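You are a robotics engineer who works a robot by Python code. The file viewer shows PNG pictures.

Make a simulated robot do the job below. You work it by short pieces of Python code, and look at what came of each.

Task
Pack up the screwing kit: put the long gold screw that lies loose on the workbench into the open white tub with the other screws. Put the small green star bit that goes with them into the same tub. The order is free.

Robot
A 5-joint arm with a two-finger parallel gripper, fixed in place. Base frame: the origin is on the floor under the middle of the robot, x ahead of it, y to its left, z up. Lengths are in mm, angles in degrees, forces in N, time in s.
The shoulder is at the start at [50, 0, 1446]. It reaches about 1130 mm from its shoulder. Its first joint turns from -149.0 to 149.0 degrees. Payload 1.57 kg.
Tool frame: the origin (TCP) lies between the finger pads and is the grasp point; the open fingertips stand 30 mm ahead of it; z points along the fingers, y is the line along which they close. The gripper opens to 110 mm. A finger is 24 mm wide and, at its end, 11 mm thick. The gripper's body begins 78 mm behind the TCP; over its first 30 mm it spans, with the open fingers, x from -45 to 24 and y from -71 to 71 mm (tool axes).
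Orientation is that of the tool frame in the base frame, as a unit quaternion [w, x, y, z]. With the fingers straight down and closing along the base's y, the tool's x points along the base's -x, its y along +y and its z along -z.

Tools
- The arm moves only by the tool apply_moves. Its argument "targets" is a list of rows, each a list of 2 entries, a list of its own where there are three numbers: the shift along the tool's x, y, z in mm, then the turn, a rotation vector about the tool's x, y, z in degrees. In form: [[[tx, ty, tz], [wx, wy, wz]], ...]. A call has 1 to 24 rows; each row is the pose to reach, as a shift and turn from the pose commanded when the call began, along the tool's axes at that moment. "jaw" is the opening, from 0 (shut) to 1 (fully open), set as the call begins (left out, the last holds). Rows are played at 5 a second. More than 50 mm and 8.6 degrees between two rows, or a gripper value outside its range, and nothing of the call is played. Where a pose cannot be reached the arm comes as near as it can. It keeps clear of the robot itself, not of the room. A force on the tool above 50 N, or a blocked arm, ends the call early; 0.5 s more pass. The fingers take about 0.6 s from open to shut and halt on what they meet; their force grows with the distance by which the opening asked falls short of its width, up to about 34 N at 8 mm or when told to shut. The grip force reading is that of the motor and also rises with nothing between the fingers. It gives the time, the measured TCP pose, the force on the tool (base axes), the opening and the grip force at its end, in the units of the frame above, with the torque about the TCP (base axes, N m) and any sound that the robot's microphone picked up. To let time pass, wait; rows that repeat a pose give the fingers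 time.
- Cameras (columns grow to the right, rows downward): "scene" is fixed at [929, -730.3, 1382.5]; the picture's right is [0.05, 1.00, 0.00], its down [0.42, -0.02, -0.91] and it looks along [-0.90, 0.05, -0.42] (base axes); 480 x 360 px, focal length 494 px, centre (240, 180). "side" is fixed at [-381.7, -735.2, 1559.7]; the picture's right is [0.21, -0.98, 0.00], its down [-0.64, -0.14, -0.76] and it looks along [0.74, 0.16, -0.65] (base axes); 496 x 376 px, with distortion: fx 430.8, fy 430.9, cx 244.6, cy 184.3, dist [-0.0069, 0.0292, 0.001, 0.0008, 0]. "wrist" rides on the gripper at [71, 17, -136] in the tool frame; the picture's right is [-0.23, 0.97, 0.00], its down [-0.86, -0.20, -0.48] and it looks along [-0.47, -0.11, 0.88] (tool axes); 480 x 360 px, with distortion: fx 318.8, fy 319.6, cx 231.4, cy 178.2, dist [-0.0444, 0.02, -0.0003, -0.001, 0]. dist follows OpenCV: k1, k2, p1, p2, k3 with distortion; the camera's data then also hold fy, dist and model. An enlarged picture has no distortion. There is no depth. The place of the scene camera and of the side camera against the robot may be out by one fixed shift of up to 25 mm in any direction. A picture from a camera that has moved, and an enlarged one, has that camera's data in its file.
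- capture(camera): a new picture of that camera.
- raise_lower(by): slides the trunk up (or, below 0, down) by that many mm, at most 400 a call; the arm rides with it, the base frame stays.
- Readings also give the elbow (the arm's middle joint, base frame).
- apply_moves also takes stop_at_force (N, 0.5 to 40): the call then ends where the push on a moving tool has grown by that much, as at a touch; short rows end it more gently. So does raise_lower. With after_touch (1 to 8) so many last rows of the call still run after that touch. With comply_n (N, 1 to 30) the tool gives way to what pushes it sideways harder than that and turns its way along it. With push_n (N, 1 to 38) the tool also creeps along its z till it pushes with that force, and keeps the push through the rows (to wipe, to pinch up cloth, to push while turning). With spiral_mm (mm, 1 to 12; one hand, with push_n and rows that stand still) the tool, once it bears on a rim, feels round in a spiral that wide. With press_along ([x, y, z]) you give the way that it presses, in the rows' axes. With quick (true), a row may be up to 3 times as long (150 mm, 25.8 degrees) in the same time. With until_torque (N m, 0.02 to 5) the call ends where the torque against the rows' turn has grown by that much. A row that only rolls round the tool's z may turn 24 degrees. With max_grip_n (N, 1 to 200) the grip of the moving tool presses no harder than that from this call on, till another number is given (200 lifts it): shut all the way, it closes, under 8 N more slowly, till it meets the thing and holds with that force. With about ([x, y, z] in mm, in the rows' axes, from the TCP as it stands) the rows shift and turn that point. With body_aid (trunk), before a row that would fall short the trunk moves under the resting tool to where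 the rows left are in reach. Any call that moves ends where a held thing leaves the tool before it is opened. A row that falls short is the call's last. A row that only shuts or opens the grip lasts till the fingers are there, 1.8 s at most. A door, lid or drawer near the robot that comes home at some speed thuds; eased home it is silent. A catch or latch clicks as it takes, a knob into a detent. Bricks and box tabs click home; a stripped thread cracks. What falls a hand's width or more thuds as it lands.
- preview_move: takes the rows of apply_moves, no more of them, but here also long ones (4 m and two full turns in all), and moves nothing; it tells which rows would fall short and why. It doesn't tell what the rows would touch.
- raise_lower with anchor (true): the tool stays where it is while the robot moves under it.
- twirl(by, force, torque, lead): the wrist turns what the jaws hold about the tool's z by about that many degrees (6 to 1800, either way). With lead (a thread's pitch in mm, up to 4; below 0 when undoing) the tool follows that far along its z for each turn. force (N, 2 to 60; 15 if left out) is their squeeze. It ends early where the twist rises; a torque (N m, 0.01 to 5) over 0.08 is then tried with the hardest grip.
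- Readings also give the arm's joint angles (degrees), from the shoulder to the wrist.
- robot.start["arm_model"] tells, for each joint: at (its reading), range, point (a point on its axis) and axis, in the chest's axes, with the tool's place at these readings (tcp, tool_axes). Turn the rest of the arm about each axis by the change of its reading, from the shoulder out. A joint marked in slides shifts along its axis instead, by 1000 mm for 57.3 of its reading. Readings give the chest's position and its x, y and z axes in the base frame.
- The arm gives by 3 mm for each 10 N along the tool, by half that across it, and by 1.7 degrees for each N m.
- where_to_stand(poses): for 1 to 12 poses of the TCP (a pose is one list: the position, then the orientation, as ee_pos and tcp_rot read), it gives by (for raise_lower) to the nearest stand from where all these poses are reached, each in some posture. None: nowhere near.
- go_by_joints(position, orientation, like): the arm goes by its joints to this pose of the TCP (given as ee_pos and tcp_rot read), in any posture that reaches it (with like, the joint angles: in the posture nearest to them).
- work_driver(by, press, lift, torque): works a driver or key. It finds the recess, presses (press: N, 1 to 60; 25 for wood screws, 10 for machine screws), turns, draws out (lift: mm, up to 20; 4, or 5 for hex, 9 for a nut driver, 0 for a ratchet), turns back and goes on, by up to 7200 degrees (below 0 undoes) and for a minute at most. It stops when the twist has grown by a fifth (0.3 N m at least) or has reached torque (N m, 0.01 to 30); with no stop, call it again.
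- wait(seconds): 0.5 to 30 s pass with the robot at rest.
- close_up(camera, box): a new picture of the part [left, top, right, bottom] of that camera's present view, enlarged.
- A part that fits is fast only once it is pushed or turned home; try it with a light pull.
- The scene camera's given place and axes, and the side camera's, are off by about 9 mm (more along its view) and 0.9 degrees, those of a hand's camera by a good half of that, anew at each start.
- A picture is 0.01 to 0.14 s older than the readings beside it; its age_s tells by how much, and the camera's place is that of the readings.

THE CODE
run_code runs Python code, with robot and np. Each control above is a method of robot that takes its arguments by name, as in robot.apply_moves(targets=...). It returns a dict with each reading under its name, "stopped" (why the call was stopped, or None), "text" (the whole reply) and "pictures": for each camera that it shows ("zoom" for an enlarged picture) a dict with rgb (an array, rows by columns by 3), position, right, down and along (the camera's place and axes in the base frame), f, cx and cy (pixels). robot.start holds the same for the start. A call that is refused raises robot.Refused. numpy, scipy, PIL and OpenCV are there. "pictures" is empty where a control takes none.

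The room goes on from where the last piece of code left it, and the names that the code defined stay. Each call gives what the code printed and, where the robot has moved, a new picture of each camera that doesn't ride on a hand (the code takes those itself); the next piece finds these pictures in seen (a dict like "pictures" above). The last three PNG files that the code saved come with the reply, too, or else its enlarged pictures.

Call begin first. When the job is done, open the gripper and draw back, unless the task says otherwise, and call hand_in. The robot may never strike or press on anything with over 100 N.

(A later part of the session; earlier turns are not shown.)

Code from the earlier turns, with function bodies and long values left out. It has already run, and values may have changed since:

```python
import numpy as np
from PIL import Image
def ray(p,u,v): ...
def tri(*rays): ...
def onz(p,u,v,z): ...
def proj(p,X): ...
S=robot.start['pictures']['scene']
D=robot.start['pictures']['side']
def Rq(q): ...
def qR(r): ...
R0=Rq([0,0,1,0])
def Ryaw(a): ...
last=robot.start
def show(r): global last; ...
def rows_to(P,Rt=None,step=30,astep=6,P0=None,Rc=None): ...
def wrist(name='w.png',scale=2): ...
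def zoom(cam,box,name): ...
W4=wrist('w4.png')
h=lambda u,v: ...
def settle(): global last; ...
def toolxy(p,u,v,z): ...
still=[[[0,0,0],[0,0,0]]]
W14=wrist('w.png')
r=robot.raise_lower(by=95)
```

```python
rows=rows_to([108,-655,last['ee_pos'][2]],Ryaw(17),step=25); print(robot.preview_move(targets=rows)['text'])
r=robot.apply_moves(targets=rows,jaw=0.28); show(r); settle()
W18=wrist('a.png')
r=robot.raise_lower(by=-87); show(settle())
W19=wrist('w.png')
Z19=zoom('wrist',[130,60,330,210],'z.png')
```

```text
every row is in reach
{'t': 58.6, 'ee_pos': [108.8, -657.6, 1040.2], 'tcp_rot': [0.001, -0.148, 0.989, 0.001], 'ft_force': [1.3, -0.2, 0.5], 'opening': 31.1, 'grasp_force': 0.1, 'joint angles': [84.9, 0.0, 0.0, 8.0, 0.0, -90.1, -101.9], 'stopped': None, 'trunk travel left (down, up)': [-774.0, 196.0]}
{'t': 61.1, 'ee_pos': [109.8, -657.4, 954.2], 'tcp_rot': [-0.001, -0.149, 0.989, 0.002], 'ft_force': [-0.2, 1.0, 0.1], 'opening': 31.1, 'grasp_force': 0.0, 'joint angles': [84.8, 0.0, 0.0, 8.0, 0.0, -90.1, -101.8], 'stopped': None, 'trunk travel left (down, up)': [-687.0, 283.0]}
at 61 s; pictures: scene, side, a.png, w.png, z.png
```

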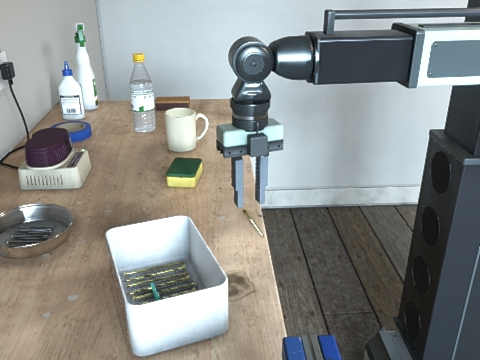

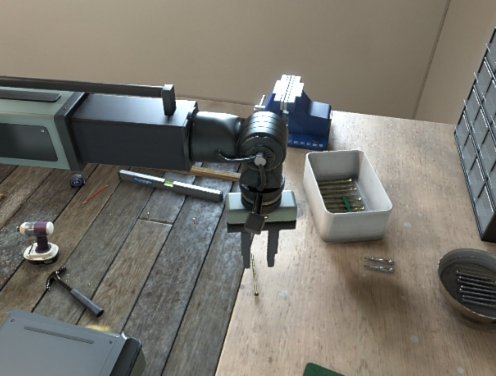

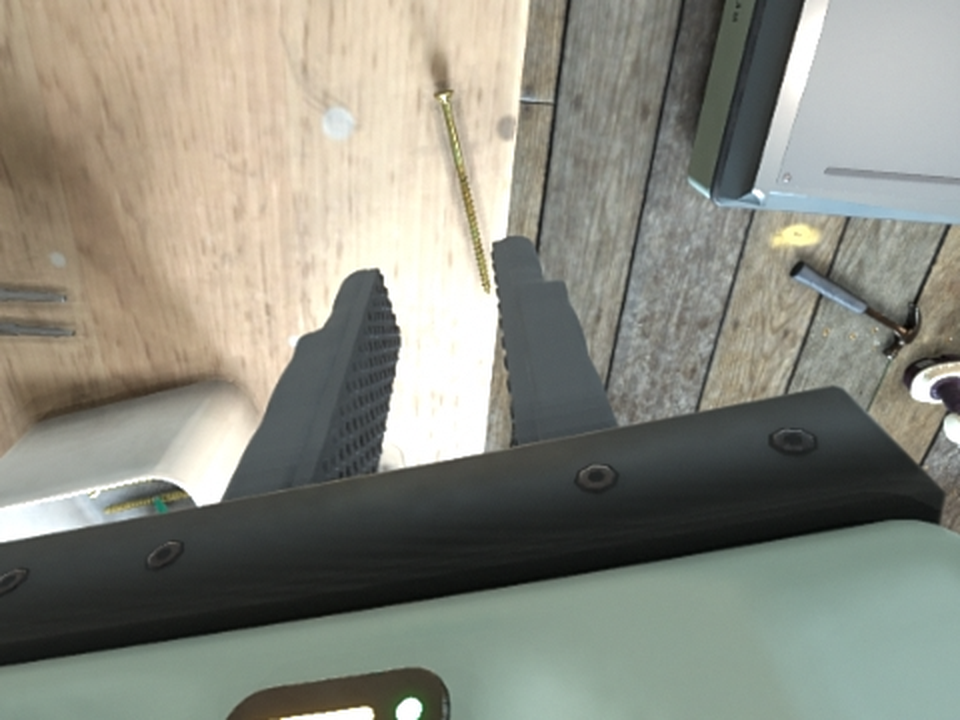

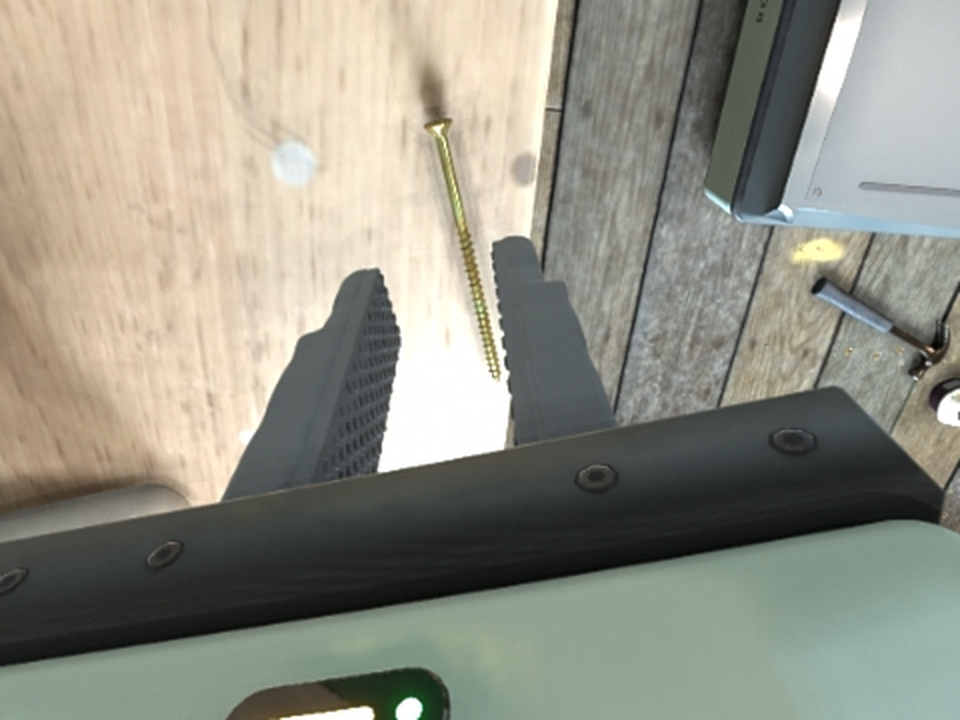

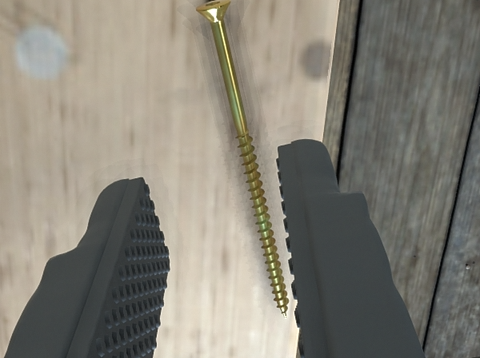

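```python
a=toolxy(Z19,213,5,885.5);b=toolxy(Z19,285,316,881.5);print(a,b)
g=a+0.44*(b-a); ang=np.degrees(np.arctan2(a[1]-b[1],a[0]-b[0])); print(g,ang)
r=robot.apply_moves(targets=[[[float(g[0]),float(g[1]),0],[0,0,float(ang)]]]*3); show(r)
r=robot.raise_lower(by=-34); settle(); show(settle())
W20=wrist('w.png')
Z20=zoom('wrist',[120,50,340,215],'z.png')
```

```text
[38.2  6.3 68.8] [-58.6   5.1  72.6]
[-4.392  5.772 70.472] 0.7102418770606245
{'t': 61.8, 'ee_pos': [112.3, -648.9, 953.0], 'tcp_rot': [0.001, -0.145, 0.989, 0.0], 'ft_force': [0.7, 0.3, 0.2], 'opening': 31.1, 'grasp_force': 0.0, 'joint angles': [84.5, 0.0, 0.0, 7.6, 0.0, -90.1, -101.1], 'stopped': None, 'trunk travel left (down, up)': [-687.0, 283.0]}
{'t': 63.7, 'ee_pos': [111.6, -650.0, 920.1], 'tcp_rot': [0.001, -0.145, 0.989, 0.0], 'ft_force': [0.1, 0.3, -0.7], 'opening': 31.1, 'grasp_force': 0.0, 'joint angles': [84.6, 0.0, 0.0, 7.6, 0.0, -90.1, -101.1], 'stopped': None, 'trunk travel left (down, up)': [-653.0, 317.0]}
at 64 s; pictures: scene, side, w.png, z.png
```

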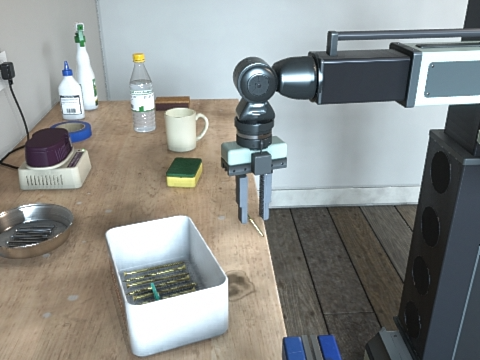

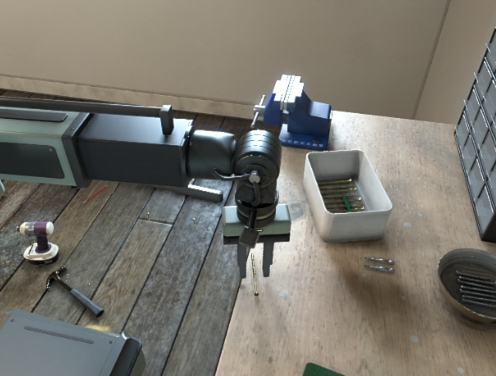

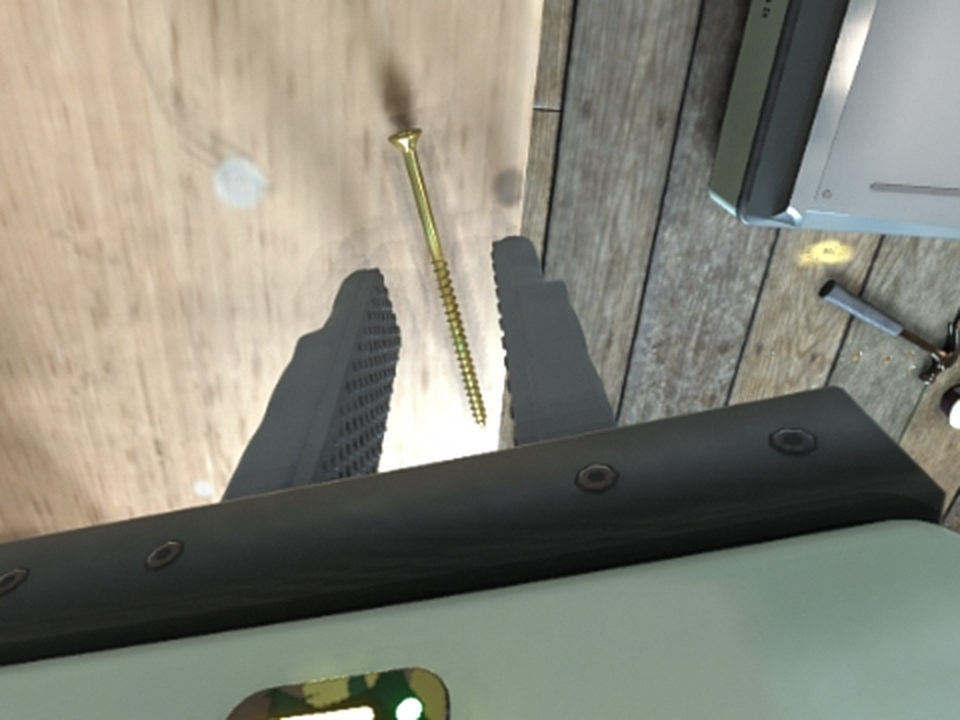

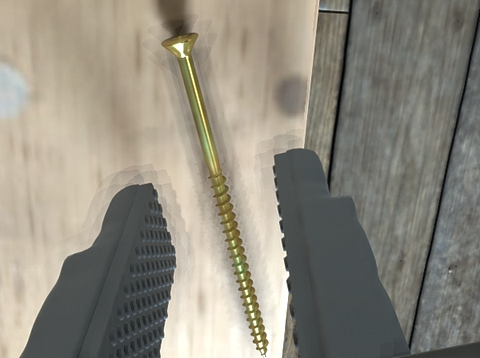

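```python
a=toolxy(W20,*h(405,135),885.5);b=toolxy(W20,*h(483,427),881.5);print(a,b)
r=robot.apply_moves(targets=still*3,jaw=0.2); show(r)
r=robot.raise_lower(by=-7,stop_at_force=3); print(r['stopped']); show(settle())
for i in range(4):
    r=robot.raise_lower(by=-1.2); settle()
    print(last['ee_pos'],last['mean force'],last['trunk travel left (down, up)'])
    if last['mean force'][2]>1.0 or last['ee_pos'][2]<910.3: break
Z21=zoom('wrist',[120,50,340,215],'z.png')
```

```text
[42.4  0.1 34.5] [-53.   -0.5  38.7]
{'t': 65.1, 'ee_pos': [111.4, -650.0, 920.1], 'tcp_rot': [0.001, -0.145, 0.989, 0.0], 'ft_force': [0.8, -0.5, 0.2], 'opening': 21.8, 'grasp_force': 0.0, 'joint angles': [84.6, 0.0, 0.0, 7.6, 0.0, -90.1, -101.1], 'stopped': None, 'trunk travel left (down, up)': [-653.0, 317.0]}
None
{'t': 66.6, 'ee_pos': [111.1, -648.9, 913.1], 'tcp_rot': [0.001, -0.145, 0.989, 0.0], 'ft_force': [-0.5, 0.5, -0.3], 'opening': 21.8, 'grasp_force': 0.1, 'joint angles': [84.6, 0.0, 0.0, 7.6, 0.0, -90.1, -101.2], 'stopped': None, 'trunk travel left (down, up)': [-646.0, 324.0]}
[112.3, -649.9, 912.6] [0.19, -0.06, 0.19] [-645.0, 325.0]
[112.2, -650.7, 910.7] [-0.13, -0.26, 0.16] [-643.0, 327.0]
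[112.1, -650.5, 910.2] [0.49, -0.86, 12.97] [-642.0, 328.0]
at 70 s; pictures: scene, side, z.png
```

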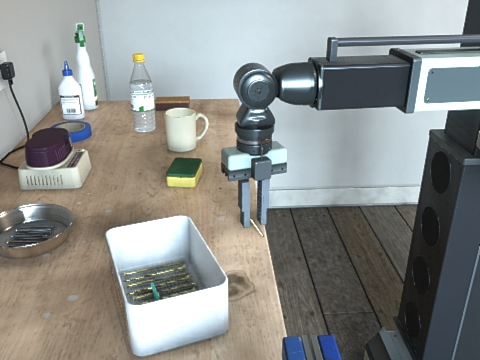

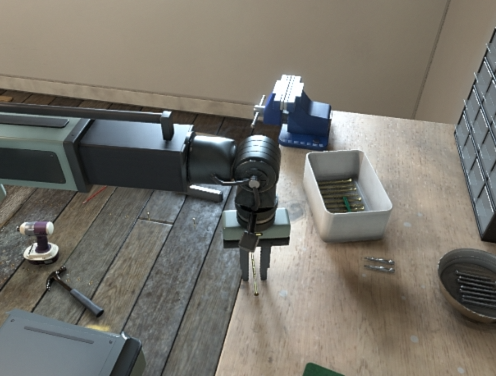

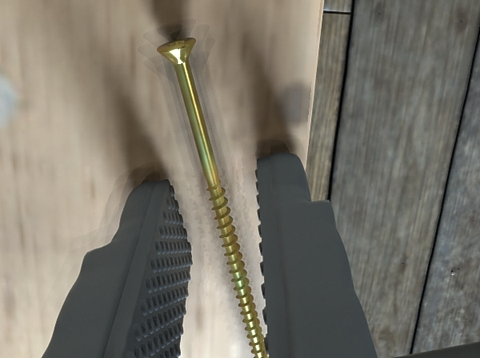

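```python
r=robot.raise_lower(by=1.2); show(settle())
r=robot.apply_moves(targets=still*6,jaw=0.0,max_grip_n=18); show(r)
Z22=zoom('wrist',[120,50,340,215],'a.png')
if r['opening']>2:
    r=robot.raise_lower(by=12); show(settle())
Z23=zoom('wrist',[120,50,340,215],'z.png')
Zs=zoom('scene',[210,180,300,248],'s.png')
```

```text
{'t': 70.5, 'ee_pos': [112.1, -650.5, 910.2], 'tcp_rot': [0.001, -0.145, 0.989, 0.0], 'ft_force': [1.2, -1.4, 6.9], 'opening': 21.8, 'grasp_force': 0.0, 'joint angles': [84.5, 0.0, 0.0, 7.6, 0.0, -90.0, -101.1], 'stopped': None, 'trunk travel left (down, up)': [-643.0, 327.0]}
{'t': 72.9, 'ee_pos': [111.9, -650.7, 910.2], 'tcp_rot': [-0.001, -0.143, 0.99, -0.001], 'ft_force': [1.5, -1.2, 4.9], 'opening': 3.0, 'grasp_force': 18.4, 'joint angles': [84.6, 0.0, 0.0, 7.6, 0.0, -90.0, -101.1], 'stopped': None, 'trunk travel left (down, up)': [-643.0, 327.0]}
{'t': 74.2, 'ee_pos': [112.3, -651.7, 921.3], 'tcp_rot': [-0.001, -0.143, 0.99, 0.0], 'ft_force': [0.9, 0.0, -0.1], 'opening': 3.0, 'grasp_force': 18.2, 'joint angles': [84.6, 0.0, 0.0, 7.6, 0.0, -90.0, -101.1], 'stopped': None, 'trunk travel left (down, up)': [-655.0, 315.0]}
at 74 s; pictures: scene, side, a.png, z.png, s.png
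```

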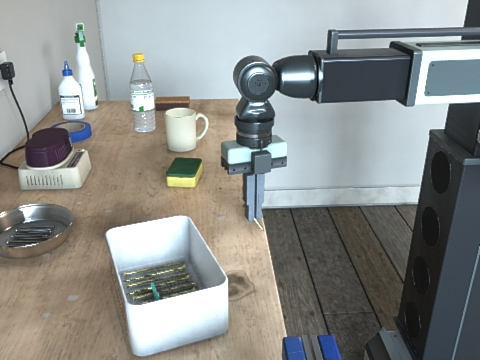

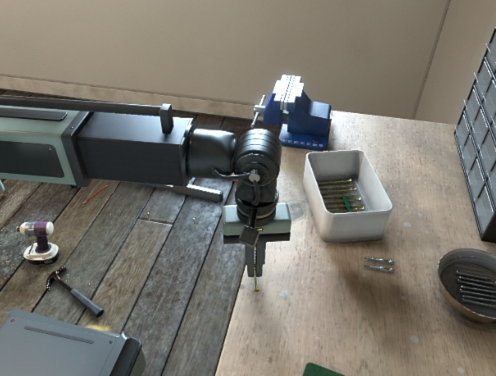

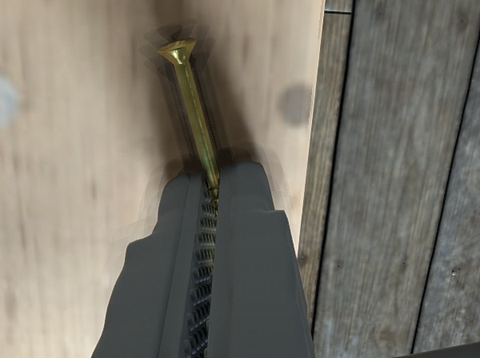

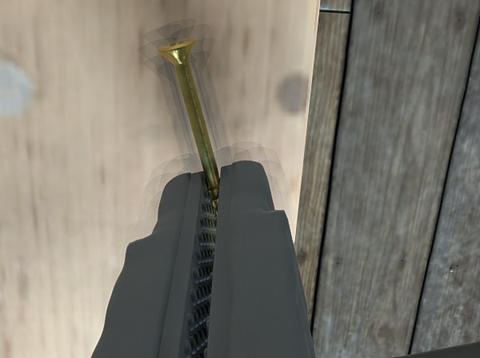

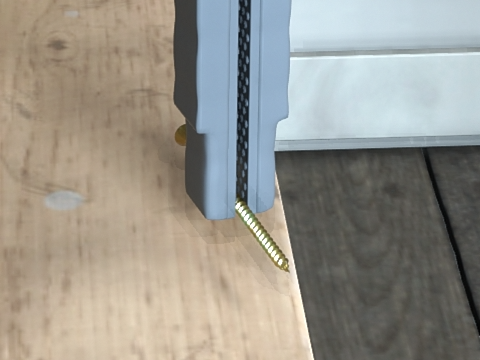

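```python
r=robot.apply_moves(targets=rows_to([112,-710,last['ee_pos'][2]],step=12)); show(r)
r=robot.raise_lower(by=119); show(settle())
rows=rows_to([318.5,-785.5,last['ee_pos'][2]],Ryaw(18),step=18); print(robot.preview_move(targets=rows)['text'])
if last['opening']>2:
    r=robot.apply_moves(targets=rows); show(r); show(settle())
W24=wrist('w.png')
```

```text
{'t': 75.8, 'ee_pos': [111.2, -708.5, 922.3], 'tcp_rot': [-0.001, -0.143, 0.99, 0.0], 'ft_force': [0.4, 0.8, 0.8], 'opening': 3.0, 'grasp_force': 18.7, 'joint angles': [85.1, 0.0, 0.0, 10.9, 0.0, -89.9, -101.6], 'stopped': None, 'trunk travel left (down, up)': [-655.0, 315.0]}
{'t': 78.0, 'ee_pos': [111.3, -707.9, 1040.7], 'tcp_rot': [-0.001, -0.143, 0.99, 0.0], 'ft_force': [-0.1, -0.4, 0.0], 'opening': 3.0, 'grasp_force': 17.6, 'joint angles': [85.1, 0.0, 0.0, 10.9, 0.0, -90.0, -101.6], 'stopped': None, 'trunk travel left (down, up)': [-774.0, 196.0]}
every row is in reach
{'t': 81.0, 'ee_pos': [317.8, -785.9, 1041.4], 'tcp_rot': [0.0, -0.157, 0.988, -0.003], 'ft_force': [0.4, 0.0, -0.2], 'opening': 3.0, 'grasp_force': 17.4, 'joint angles': [71.1, 0.0, 0.0, 17.7, -0.1, -89.7, -89.1], 'stopped': None, 'trunk travel left (down, up)': [-774.0, 196.0]}
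{'t': 81.5, 'ee_pos': [317.7, -785.7, 1041.4], 'tcp_rot': [0.0, -0.157, 0.988, -0.003], 'ft_force': [-0.1, 0.2, 0.2], 'opening': 3.0, 'grasp_force': 18.0, 'joint angles': [71.1, 0.0, 0.0, 17.7, 0.0, -89.7, -89.1], 'stopped': None, 'trunk travel left (down, up)': [-774.0, 196.0]}
at 81 s; pictures: scene, side, w.png
```

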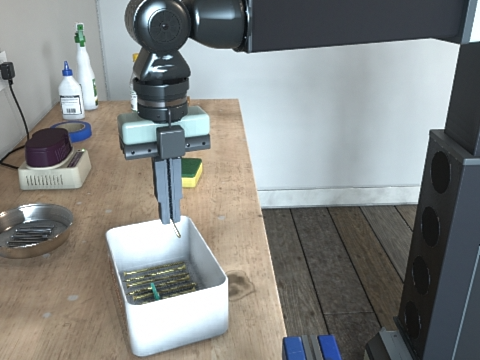

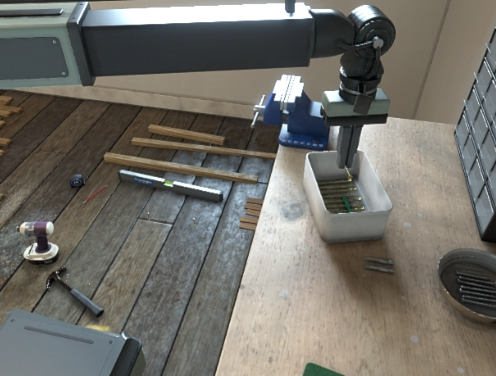

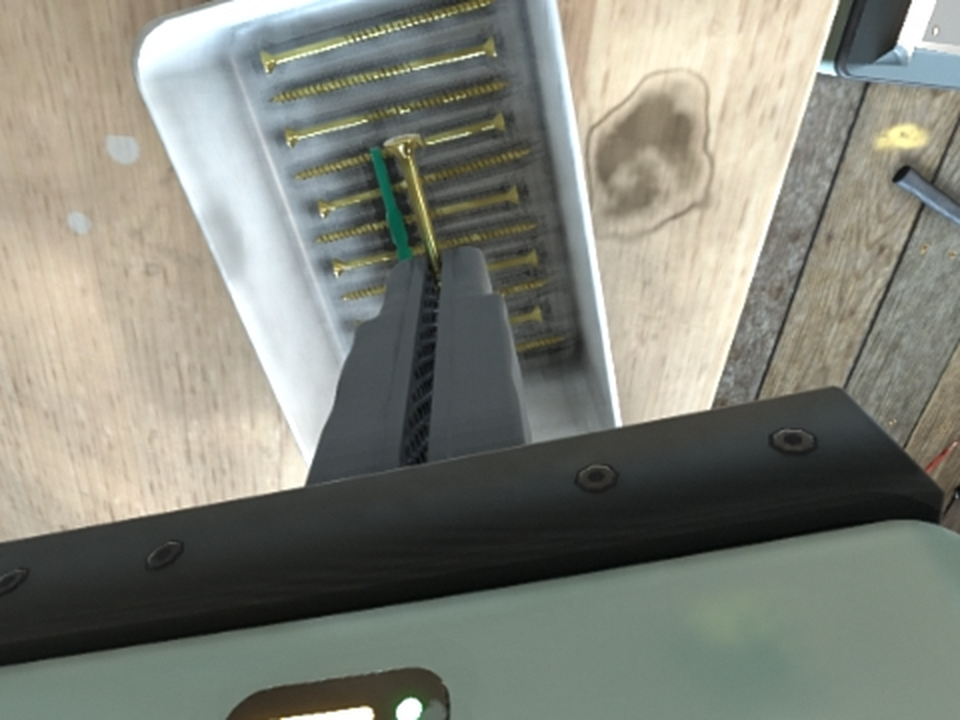

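```python
print('rim',[toolxy(W24,*h(*a),965) for a in [(138,80),(300,460),(556,20),(618,410),(200,8)]])
print('bit',[toolxy(W24,*h(*a),892) for a in [(376,149),(405,260)]])
r=robot.raise_lower(by=-45); show(r)
r=robot.raise_lower(by=-66,stop_at_force=3); print(r['stopped']); show(settle())
if not r['stopped']:
  for i in range(5):
    r=robot.raise_lower(by=-2,stop_at_force=2.5); s=r['stopped']; settle()
    print(last['ee_pos'],last['mean force'],last['opening'],s)
    if s or last['mean force'][2]>1.0 or last['ee_pos'][2]<922: break
W25=wrist('w.png')
```

```text
rim [array([ 72. , -82.6,  77. ]), array([-78.6, -84.1,  76.9]), array([58.2, 46.7, 76.2]), array([-83.8,  48.3,  76.1]), array([ 85.8, -55.5,  76.8])]
bit [array([ 23.6, -28.7, 149.6]), array([-28.3, -30.2, 149.6])]
{'t': 82.6, 'ee_pos': [318.0, -786.7, 996.4], 'tcp_rot': [0.0, -0.157, 0.988, -0.003], 'ft_force': [0.2, -0.8, -0.3], 'opening': 3.0, 'grasp_force': 18.1, 'joint angles': [71.1, 0.0, 0.0, 17.7, 0.0, -89.7, -89.1], 'stopped': None, 'trunk travel left (down, up)': [-729.0, 241.0]}
None
{'t': 87.7, 'ee_pos': [317.6, -785.9, 931.1], 'tcp_rot': [0.0, -0.157, 0.988, -0.003], 'ft_force': [-0.3, 0.3, -0.1], 'opening': 3.0, 'grasp_force': 18.6, 'joint angles': [71.1, 0.0, 0.0, 17.7, 0.0, -89.7, -89.1], 'stopped': None, 'trunk travel left (down, up)': [-663.0, 307.0]}
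[317.3, -786.2, 928.0] [0.17, -0.1, 0.01] 3.0 None
[319.2, -786.4, 927.1] [-0.13, -0.36, -0.35] 3.0 None
[318.5, -786.5, 924.8] [-0.14, -0.16, 0.07] 3.0 None
[318.5, -785.3, 922.3] [-0.09, 0.12, -0.12] 3.0 None
[317.9, -784.8, 920.7] [-0.12, 0.41, 0.03] 3.0 None
at 94 s; pictures: scene, side, w.png
```

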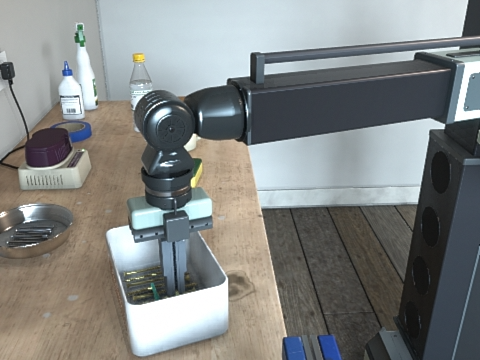

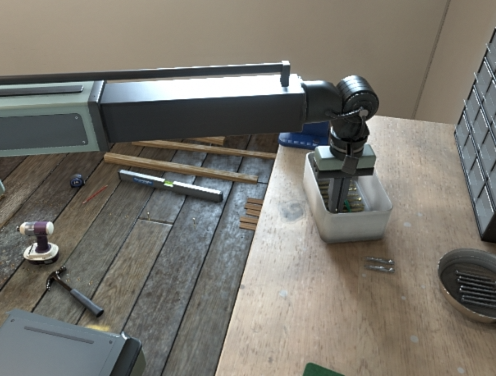

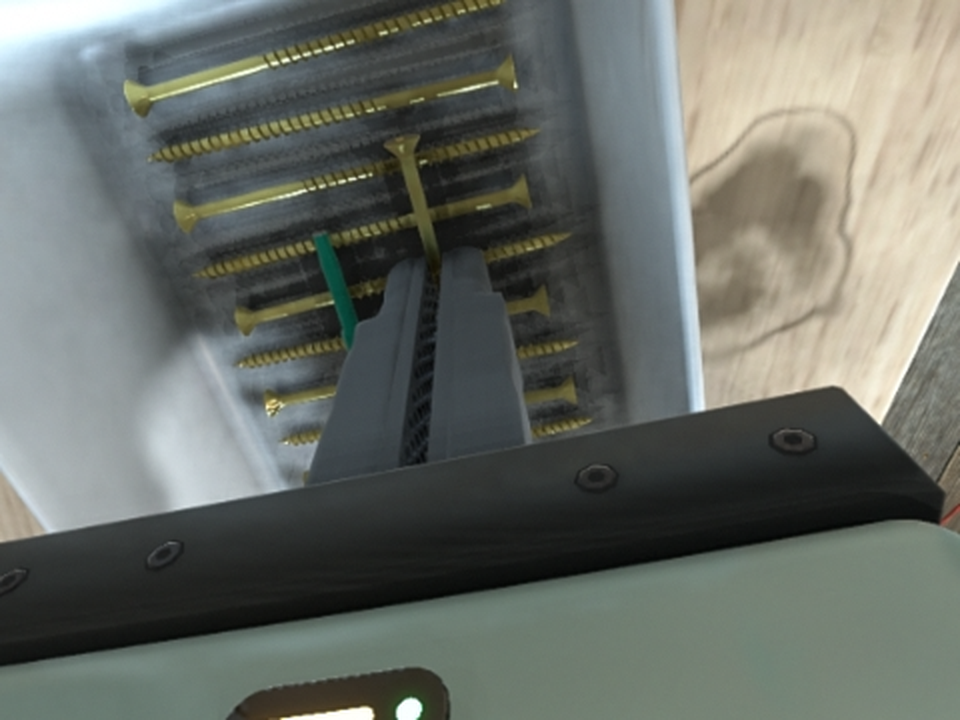

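```python
r=robot.apply_moves(targets=still*5,jaw=0.15); show(r); print(r['text'])
r=robot.raise_lower(by=25); show(r)
Wa=wrist('a.png')
r=robot.raise_lower(by=150); show(r)
r=robot.apply_moves(targets=still*5,jaw=1.0); show(r)
W26=wrist('w.png')
Z26=zoom('wrist',[70,0,330,195],'z.png')
```

```text
{'t': 95.2, 'ee_pos': [317.8, -784.7, 920.8], 'tcp_rot': [0.0, -0.157, 0.988, -0.003], 'ft_force': [0.2, -0.6, 0.8], 'opening': 17.1, 'grasp_force': 0.1, 'joint angles': [71.1, 0.0, 0.0, 17.7, 0.0, -89.8, -89.1], 'stopped': None, 'trunk travel left (down, up)': [-653.0, 317.0]}
t: 95.2
ee_pos: [317.8, -784.7, 920.8]
tcp_rot: [0.0, -0.157, 0.988, -0.003]
ft_force: [0.2, -0.6, 0.8]
mean force: [0.14, -0.13, 0.55]
ft_torque: [0.01, 0.01, 0.0]
opening: 17.1
grasp_force: 0.1
joint angles: [71.1, 0.0, 0.0, 17.7, 0.0, -89.8, -89.1]
elbow: [285.9, -691.8, 1159.7]
joints allow a turn about the tool's z of: [260.0, -80.0]
trunk travel left (down, up): [-653.0, 317.0]
chest position: [-0.1, 0.7, 1158.9]
chest axes: [[1.0, 0.0, 0.0001], [0.0, 1.0, -0.0001], [-0.0001, 0.0001, 1.0]]
{'t': 96.5, 'ee_pos': [317.9, -786.2, 945.5], 'tcp_rot': [0.0, -0.157, 0.988, -0.003], 'ft_force': [-0.3, 0.0, -0.1], 'opening': 17.1, 'grasp_force': 0.1, 'joint angles': [71.1, 0.0, 0.0, 17.7, 0.0, -89.7, -89.1], 'stopped': None, 'trunk travel left (down, up)': [-678.0, 292.0]}
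{'t': 98.7, 'ee_pos': [319.1, -785.9, 1095.2], 'tcp_rot': [0.0, -0.157, 0.988, -0.003], 'ft_force': [0.1, -0.9, 0.2], 'opening': 17.1, 'grasp_force': 0.0, 'joint angles': [71.2, 0.0, 0.0, 17.7, 0.0, -89.7, -89.2], 'stopped': None, 'trunk travel left (down, up)': [-828.0, 142.0]}
{'t': 100.8, 'ee_pos': [319.0, -785.9, 1095.5], 'tcp_rot': [0.0, -0.157, 0.988, -0.003], 'ft_force': [0.1, -0.3, 0.5], 'opening': 110.0, 'grasp_force': 0.1, 'joint angles': [71.2, 0.0, 0.0, 17.7, 0.0, -89.7, -89.2], 'stopped': None, 'trunk travel left (down, up)': [-828.0, 142.0]}
at 101 s; pictures: scene, side, a.png, w.png, z.png
```

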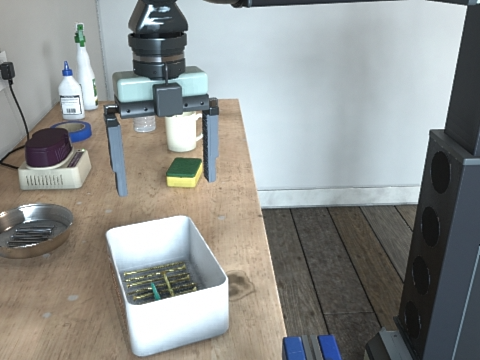

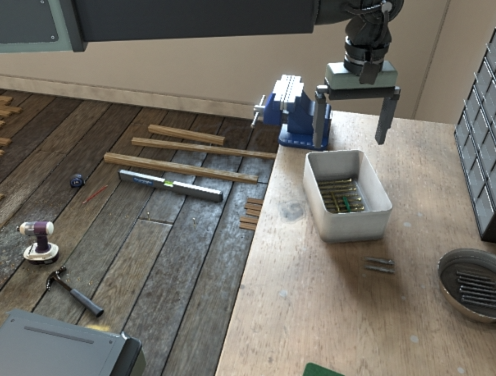

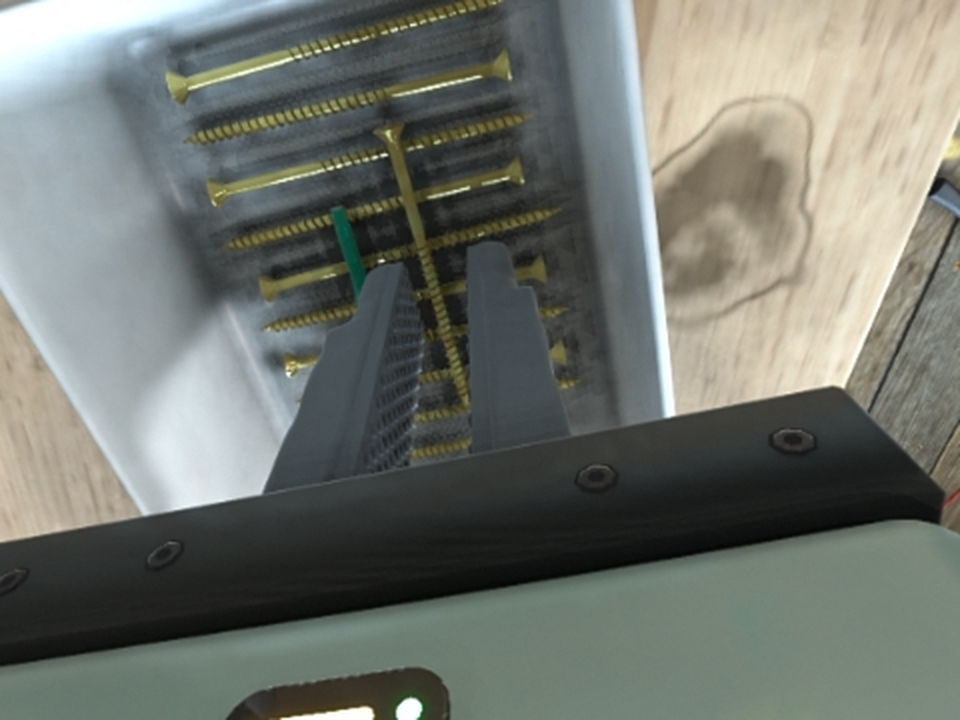

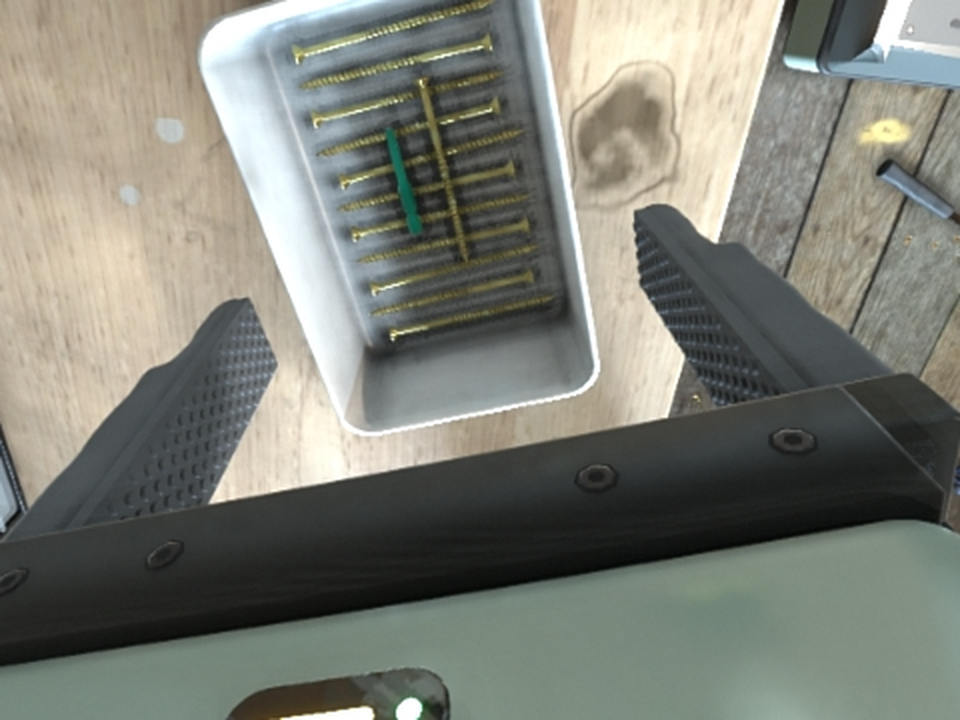

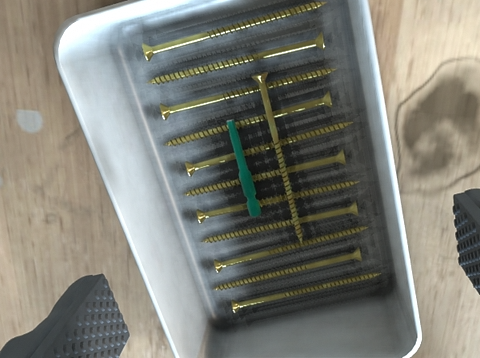

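```python
r=robot.raise_lower(by=112); show(r)
r=robot.apply_moves(targets=rows_to([349.5,-559.5,last['ee_pos'][2]],R0)); show(r)
r=robot.wait(seconds=2); show(r)
Zs=zoom('side',[280,135,420,285],'s.png')
a=robot.capture(camera='scene')['pictures']['scene']['rgb']; b=robot.capture(camera='side')['pictures']['side']['rgb']
Image.fromarray(np.hstack([S['rgb'],a])).save('a.png'); Image.fromarray(np.hstack([D['rgb'],b])).save('b.png')
```

```text
{'t': 102.6, 'ee_pos': [318.4, -785.8, 1208.0], 'tcp_rot': [0.0, -0.157, 0.988, -0.003], 'ft_force': [-0.3, -0.8, -0.3], 'opening': 110.0, 'grasp_force': 0.1, 'joint angles': [71.1, 0.0, 0.0, 17.7, 0.0, -89.7, -89.2], 'stopped': None, 'trunk travel left (down, up)': [-940.0, 30.0]}
{'t': 104.8, 'ee_pos': [349.0, -559.5, 1207.5], 'tcp_rot': [0.001, 0.002, 1.0, 0.003], 'ft_force': [0.2, 0.3, -0.2], 'opening': 110.0, 'grasp_force': 0.0, 'joint angles': [61.9, 0.0, 0.0, 6.7, 0.3, -90.3, -61.7], 'stopped': None, 'trunk travel left (down, up)': [-940.0, 30.0]}
{'t': 106.8, 'ee_pos': [349.0, -559.8, 1207.4], 'tcp_rot': [0.001, 0.002, 1.0, 0.003], 'ft_force': [0.3, -0.4, 0.2], 'opening': 110.0, 'grasp_force': 0.1, 'joint angles': [61.9, 0.0, 0.0, 6.7, 0.3, -90.3, -61.7], 'stopped': None, 'trunk travel left (down, up)': [-940.0, 30.0]}
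at 107 s; pictures: scene, side, s.png, a.png, b.png
```

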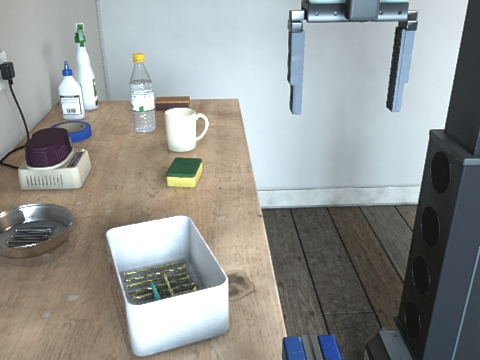

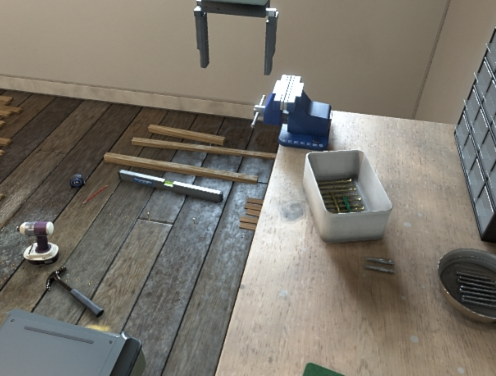

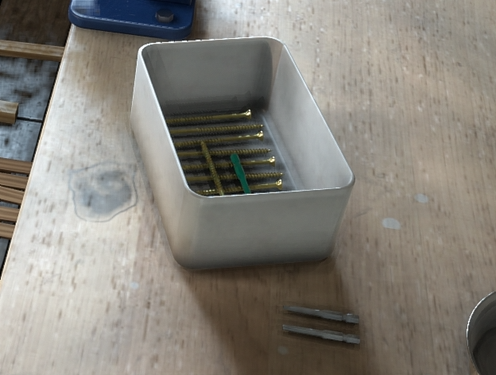

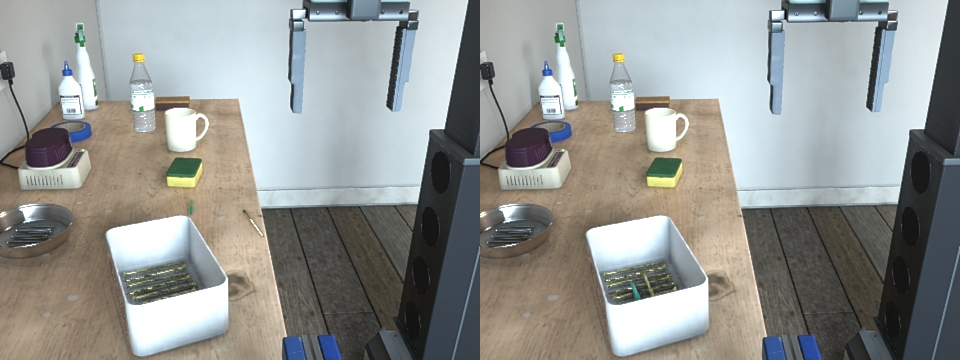

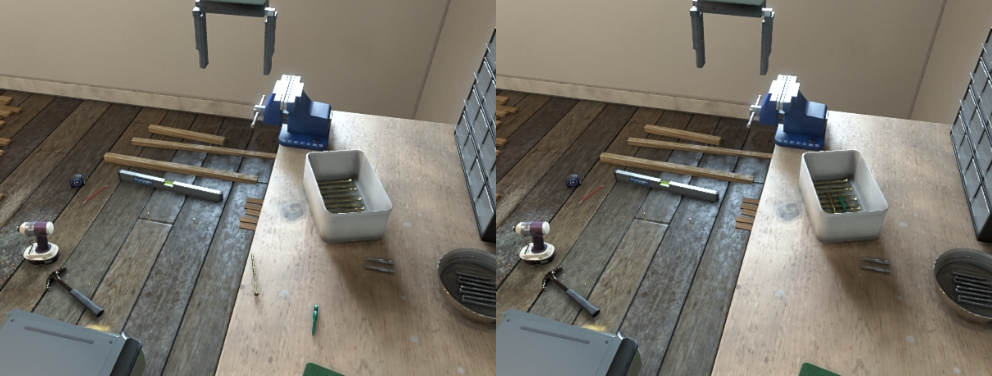

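Request:
hand_in()

```text
Handed in.
```

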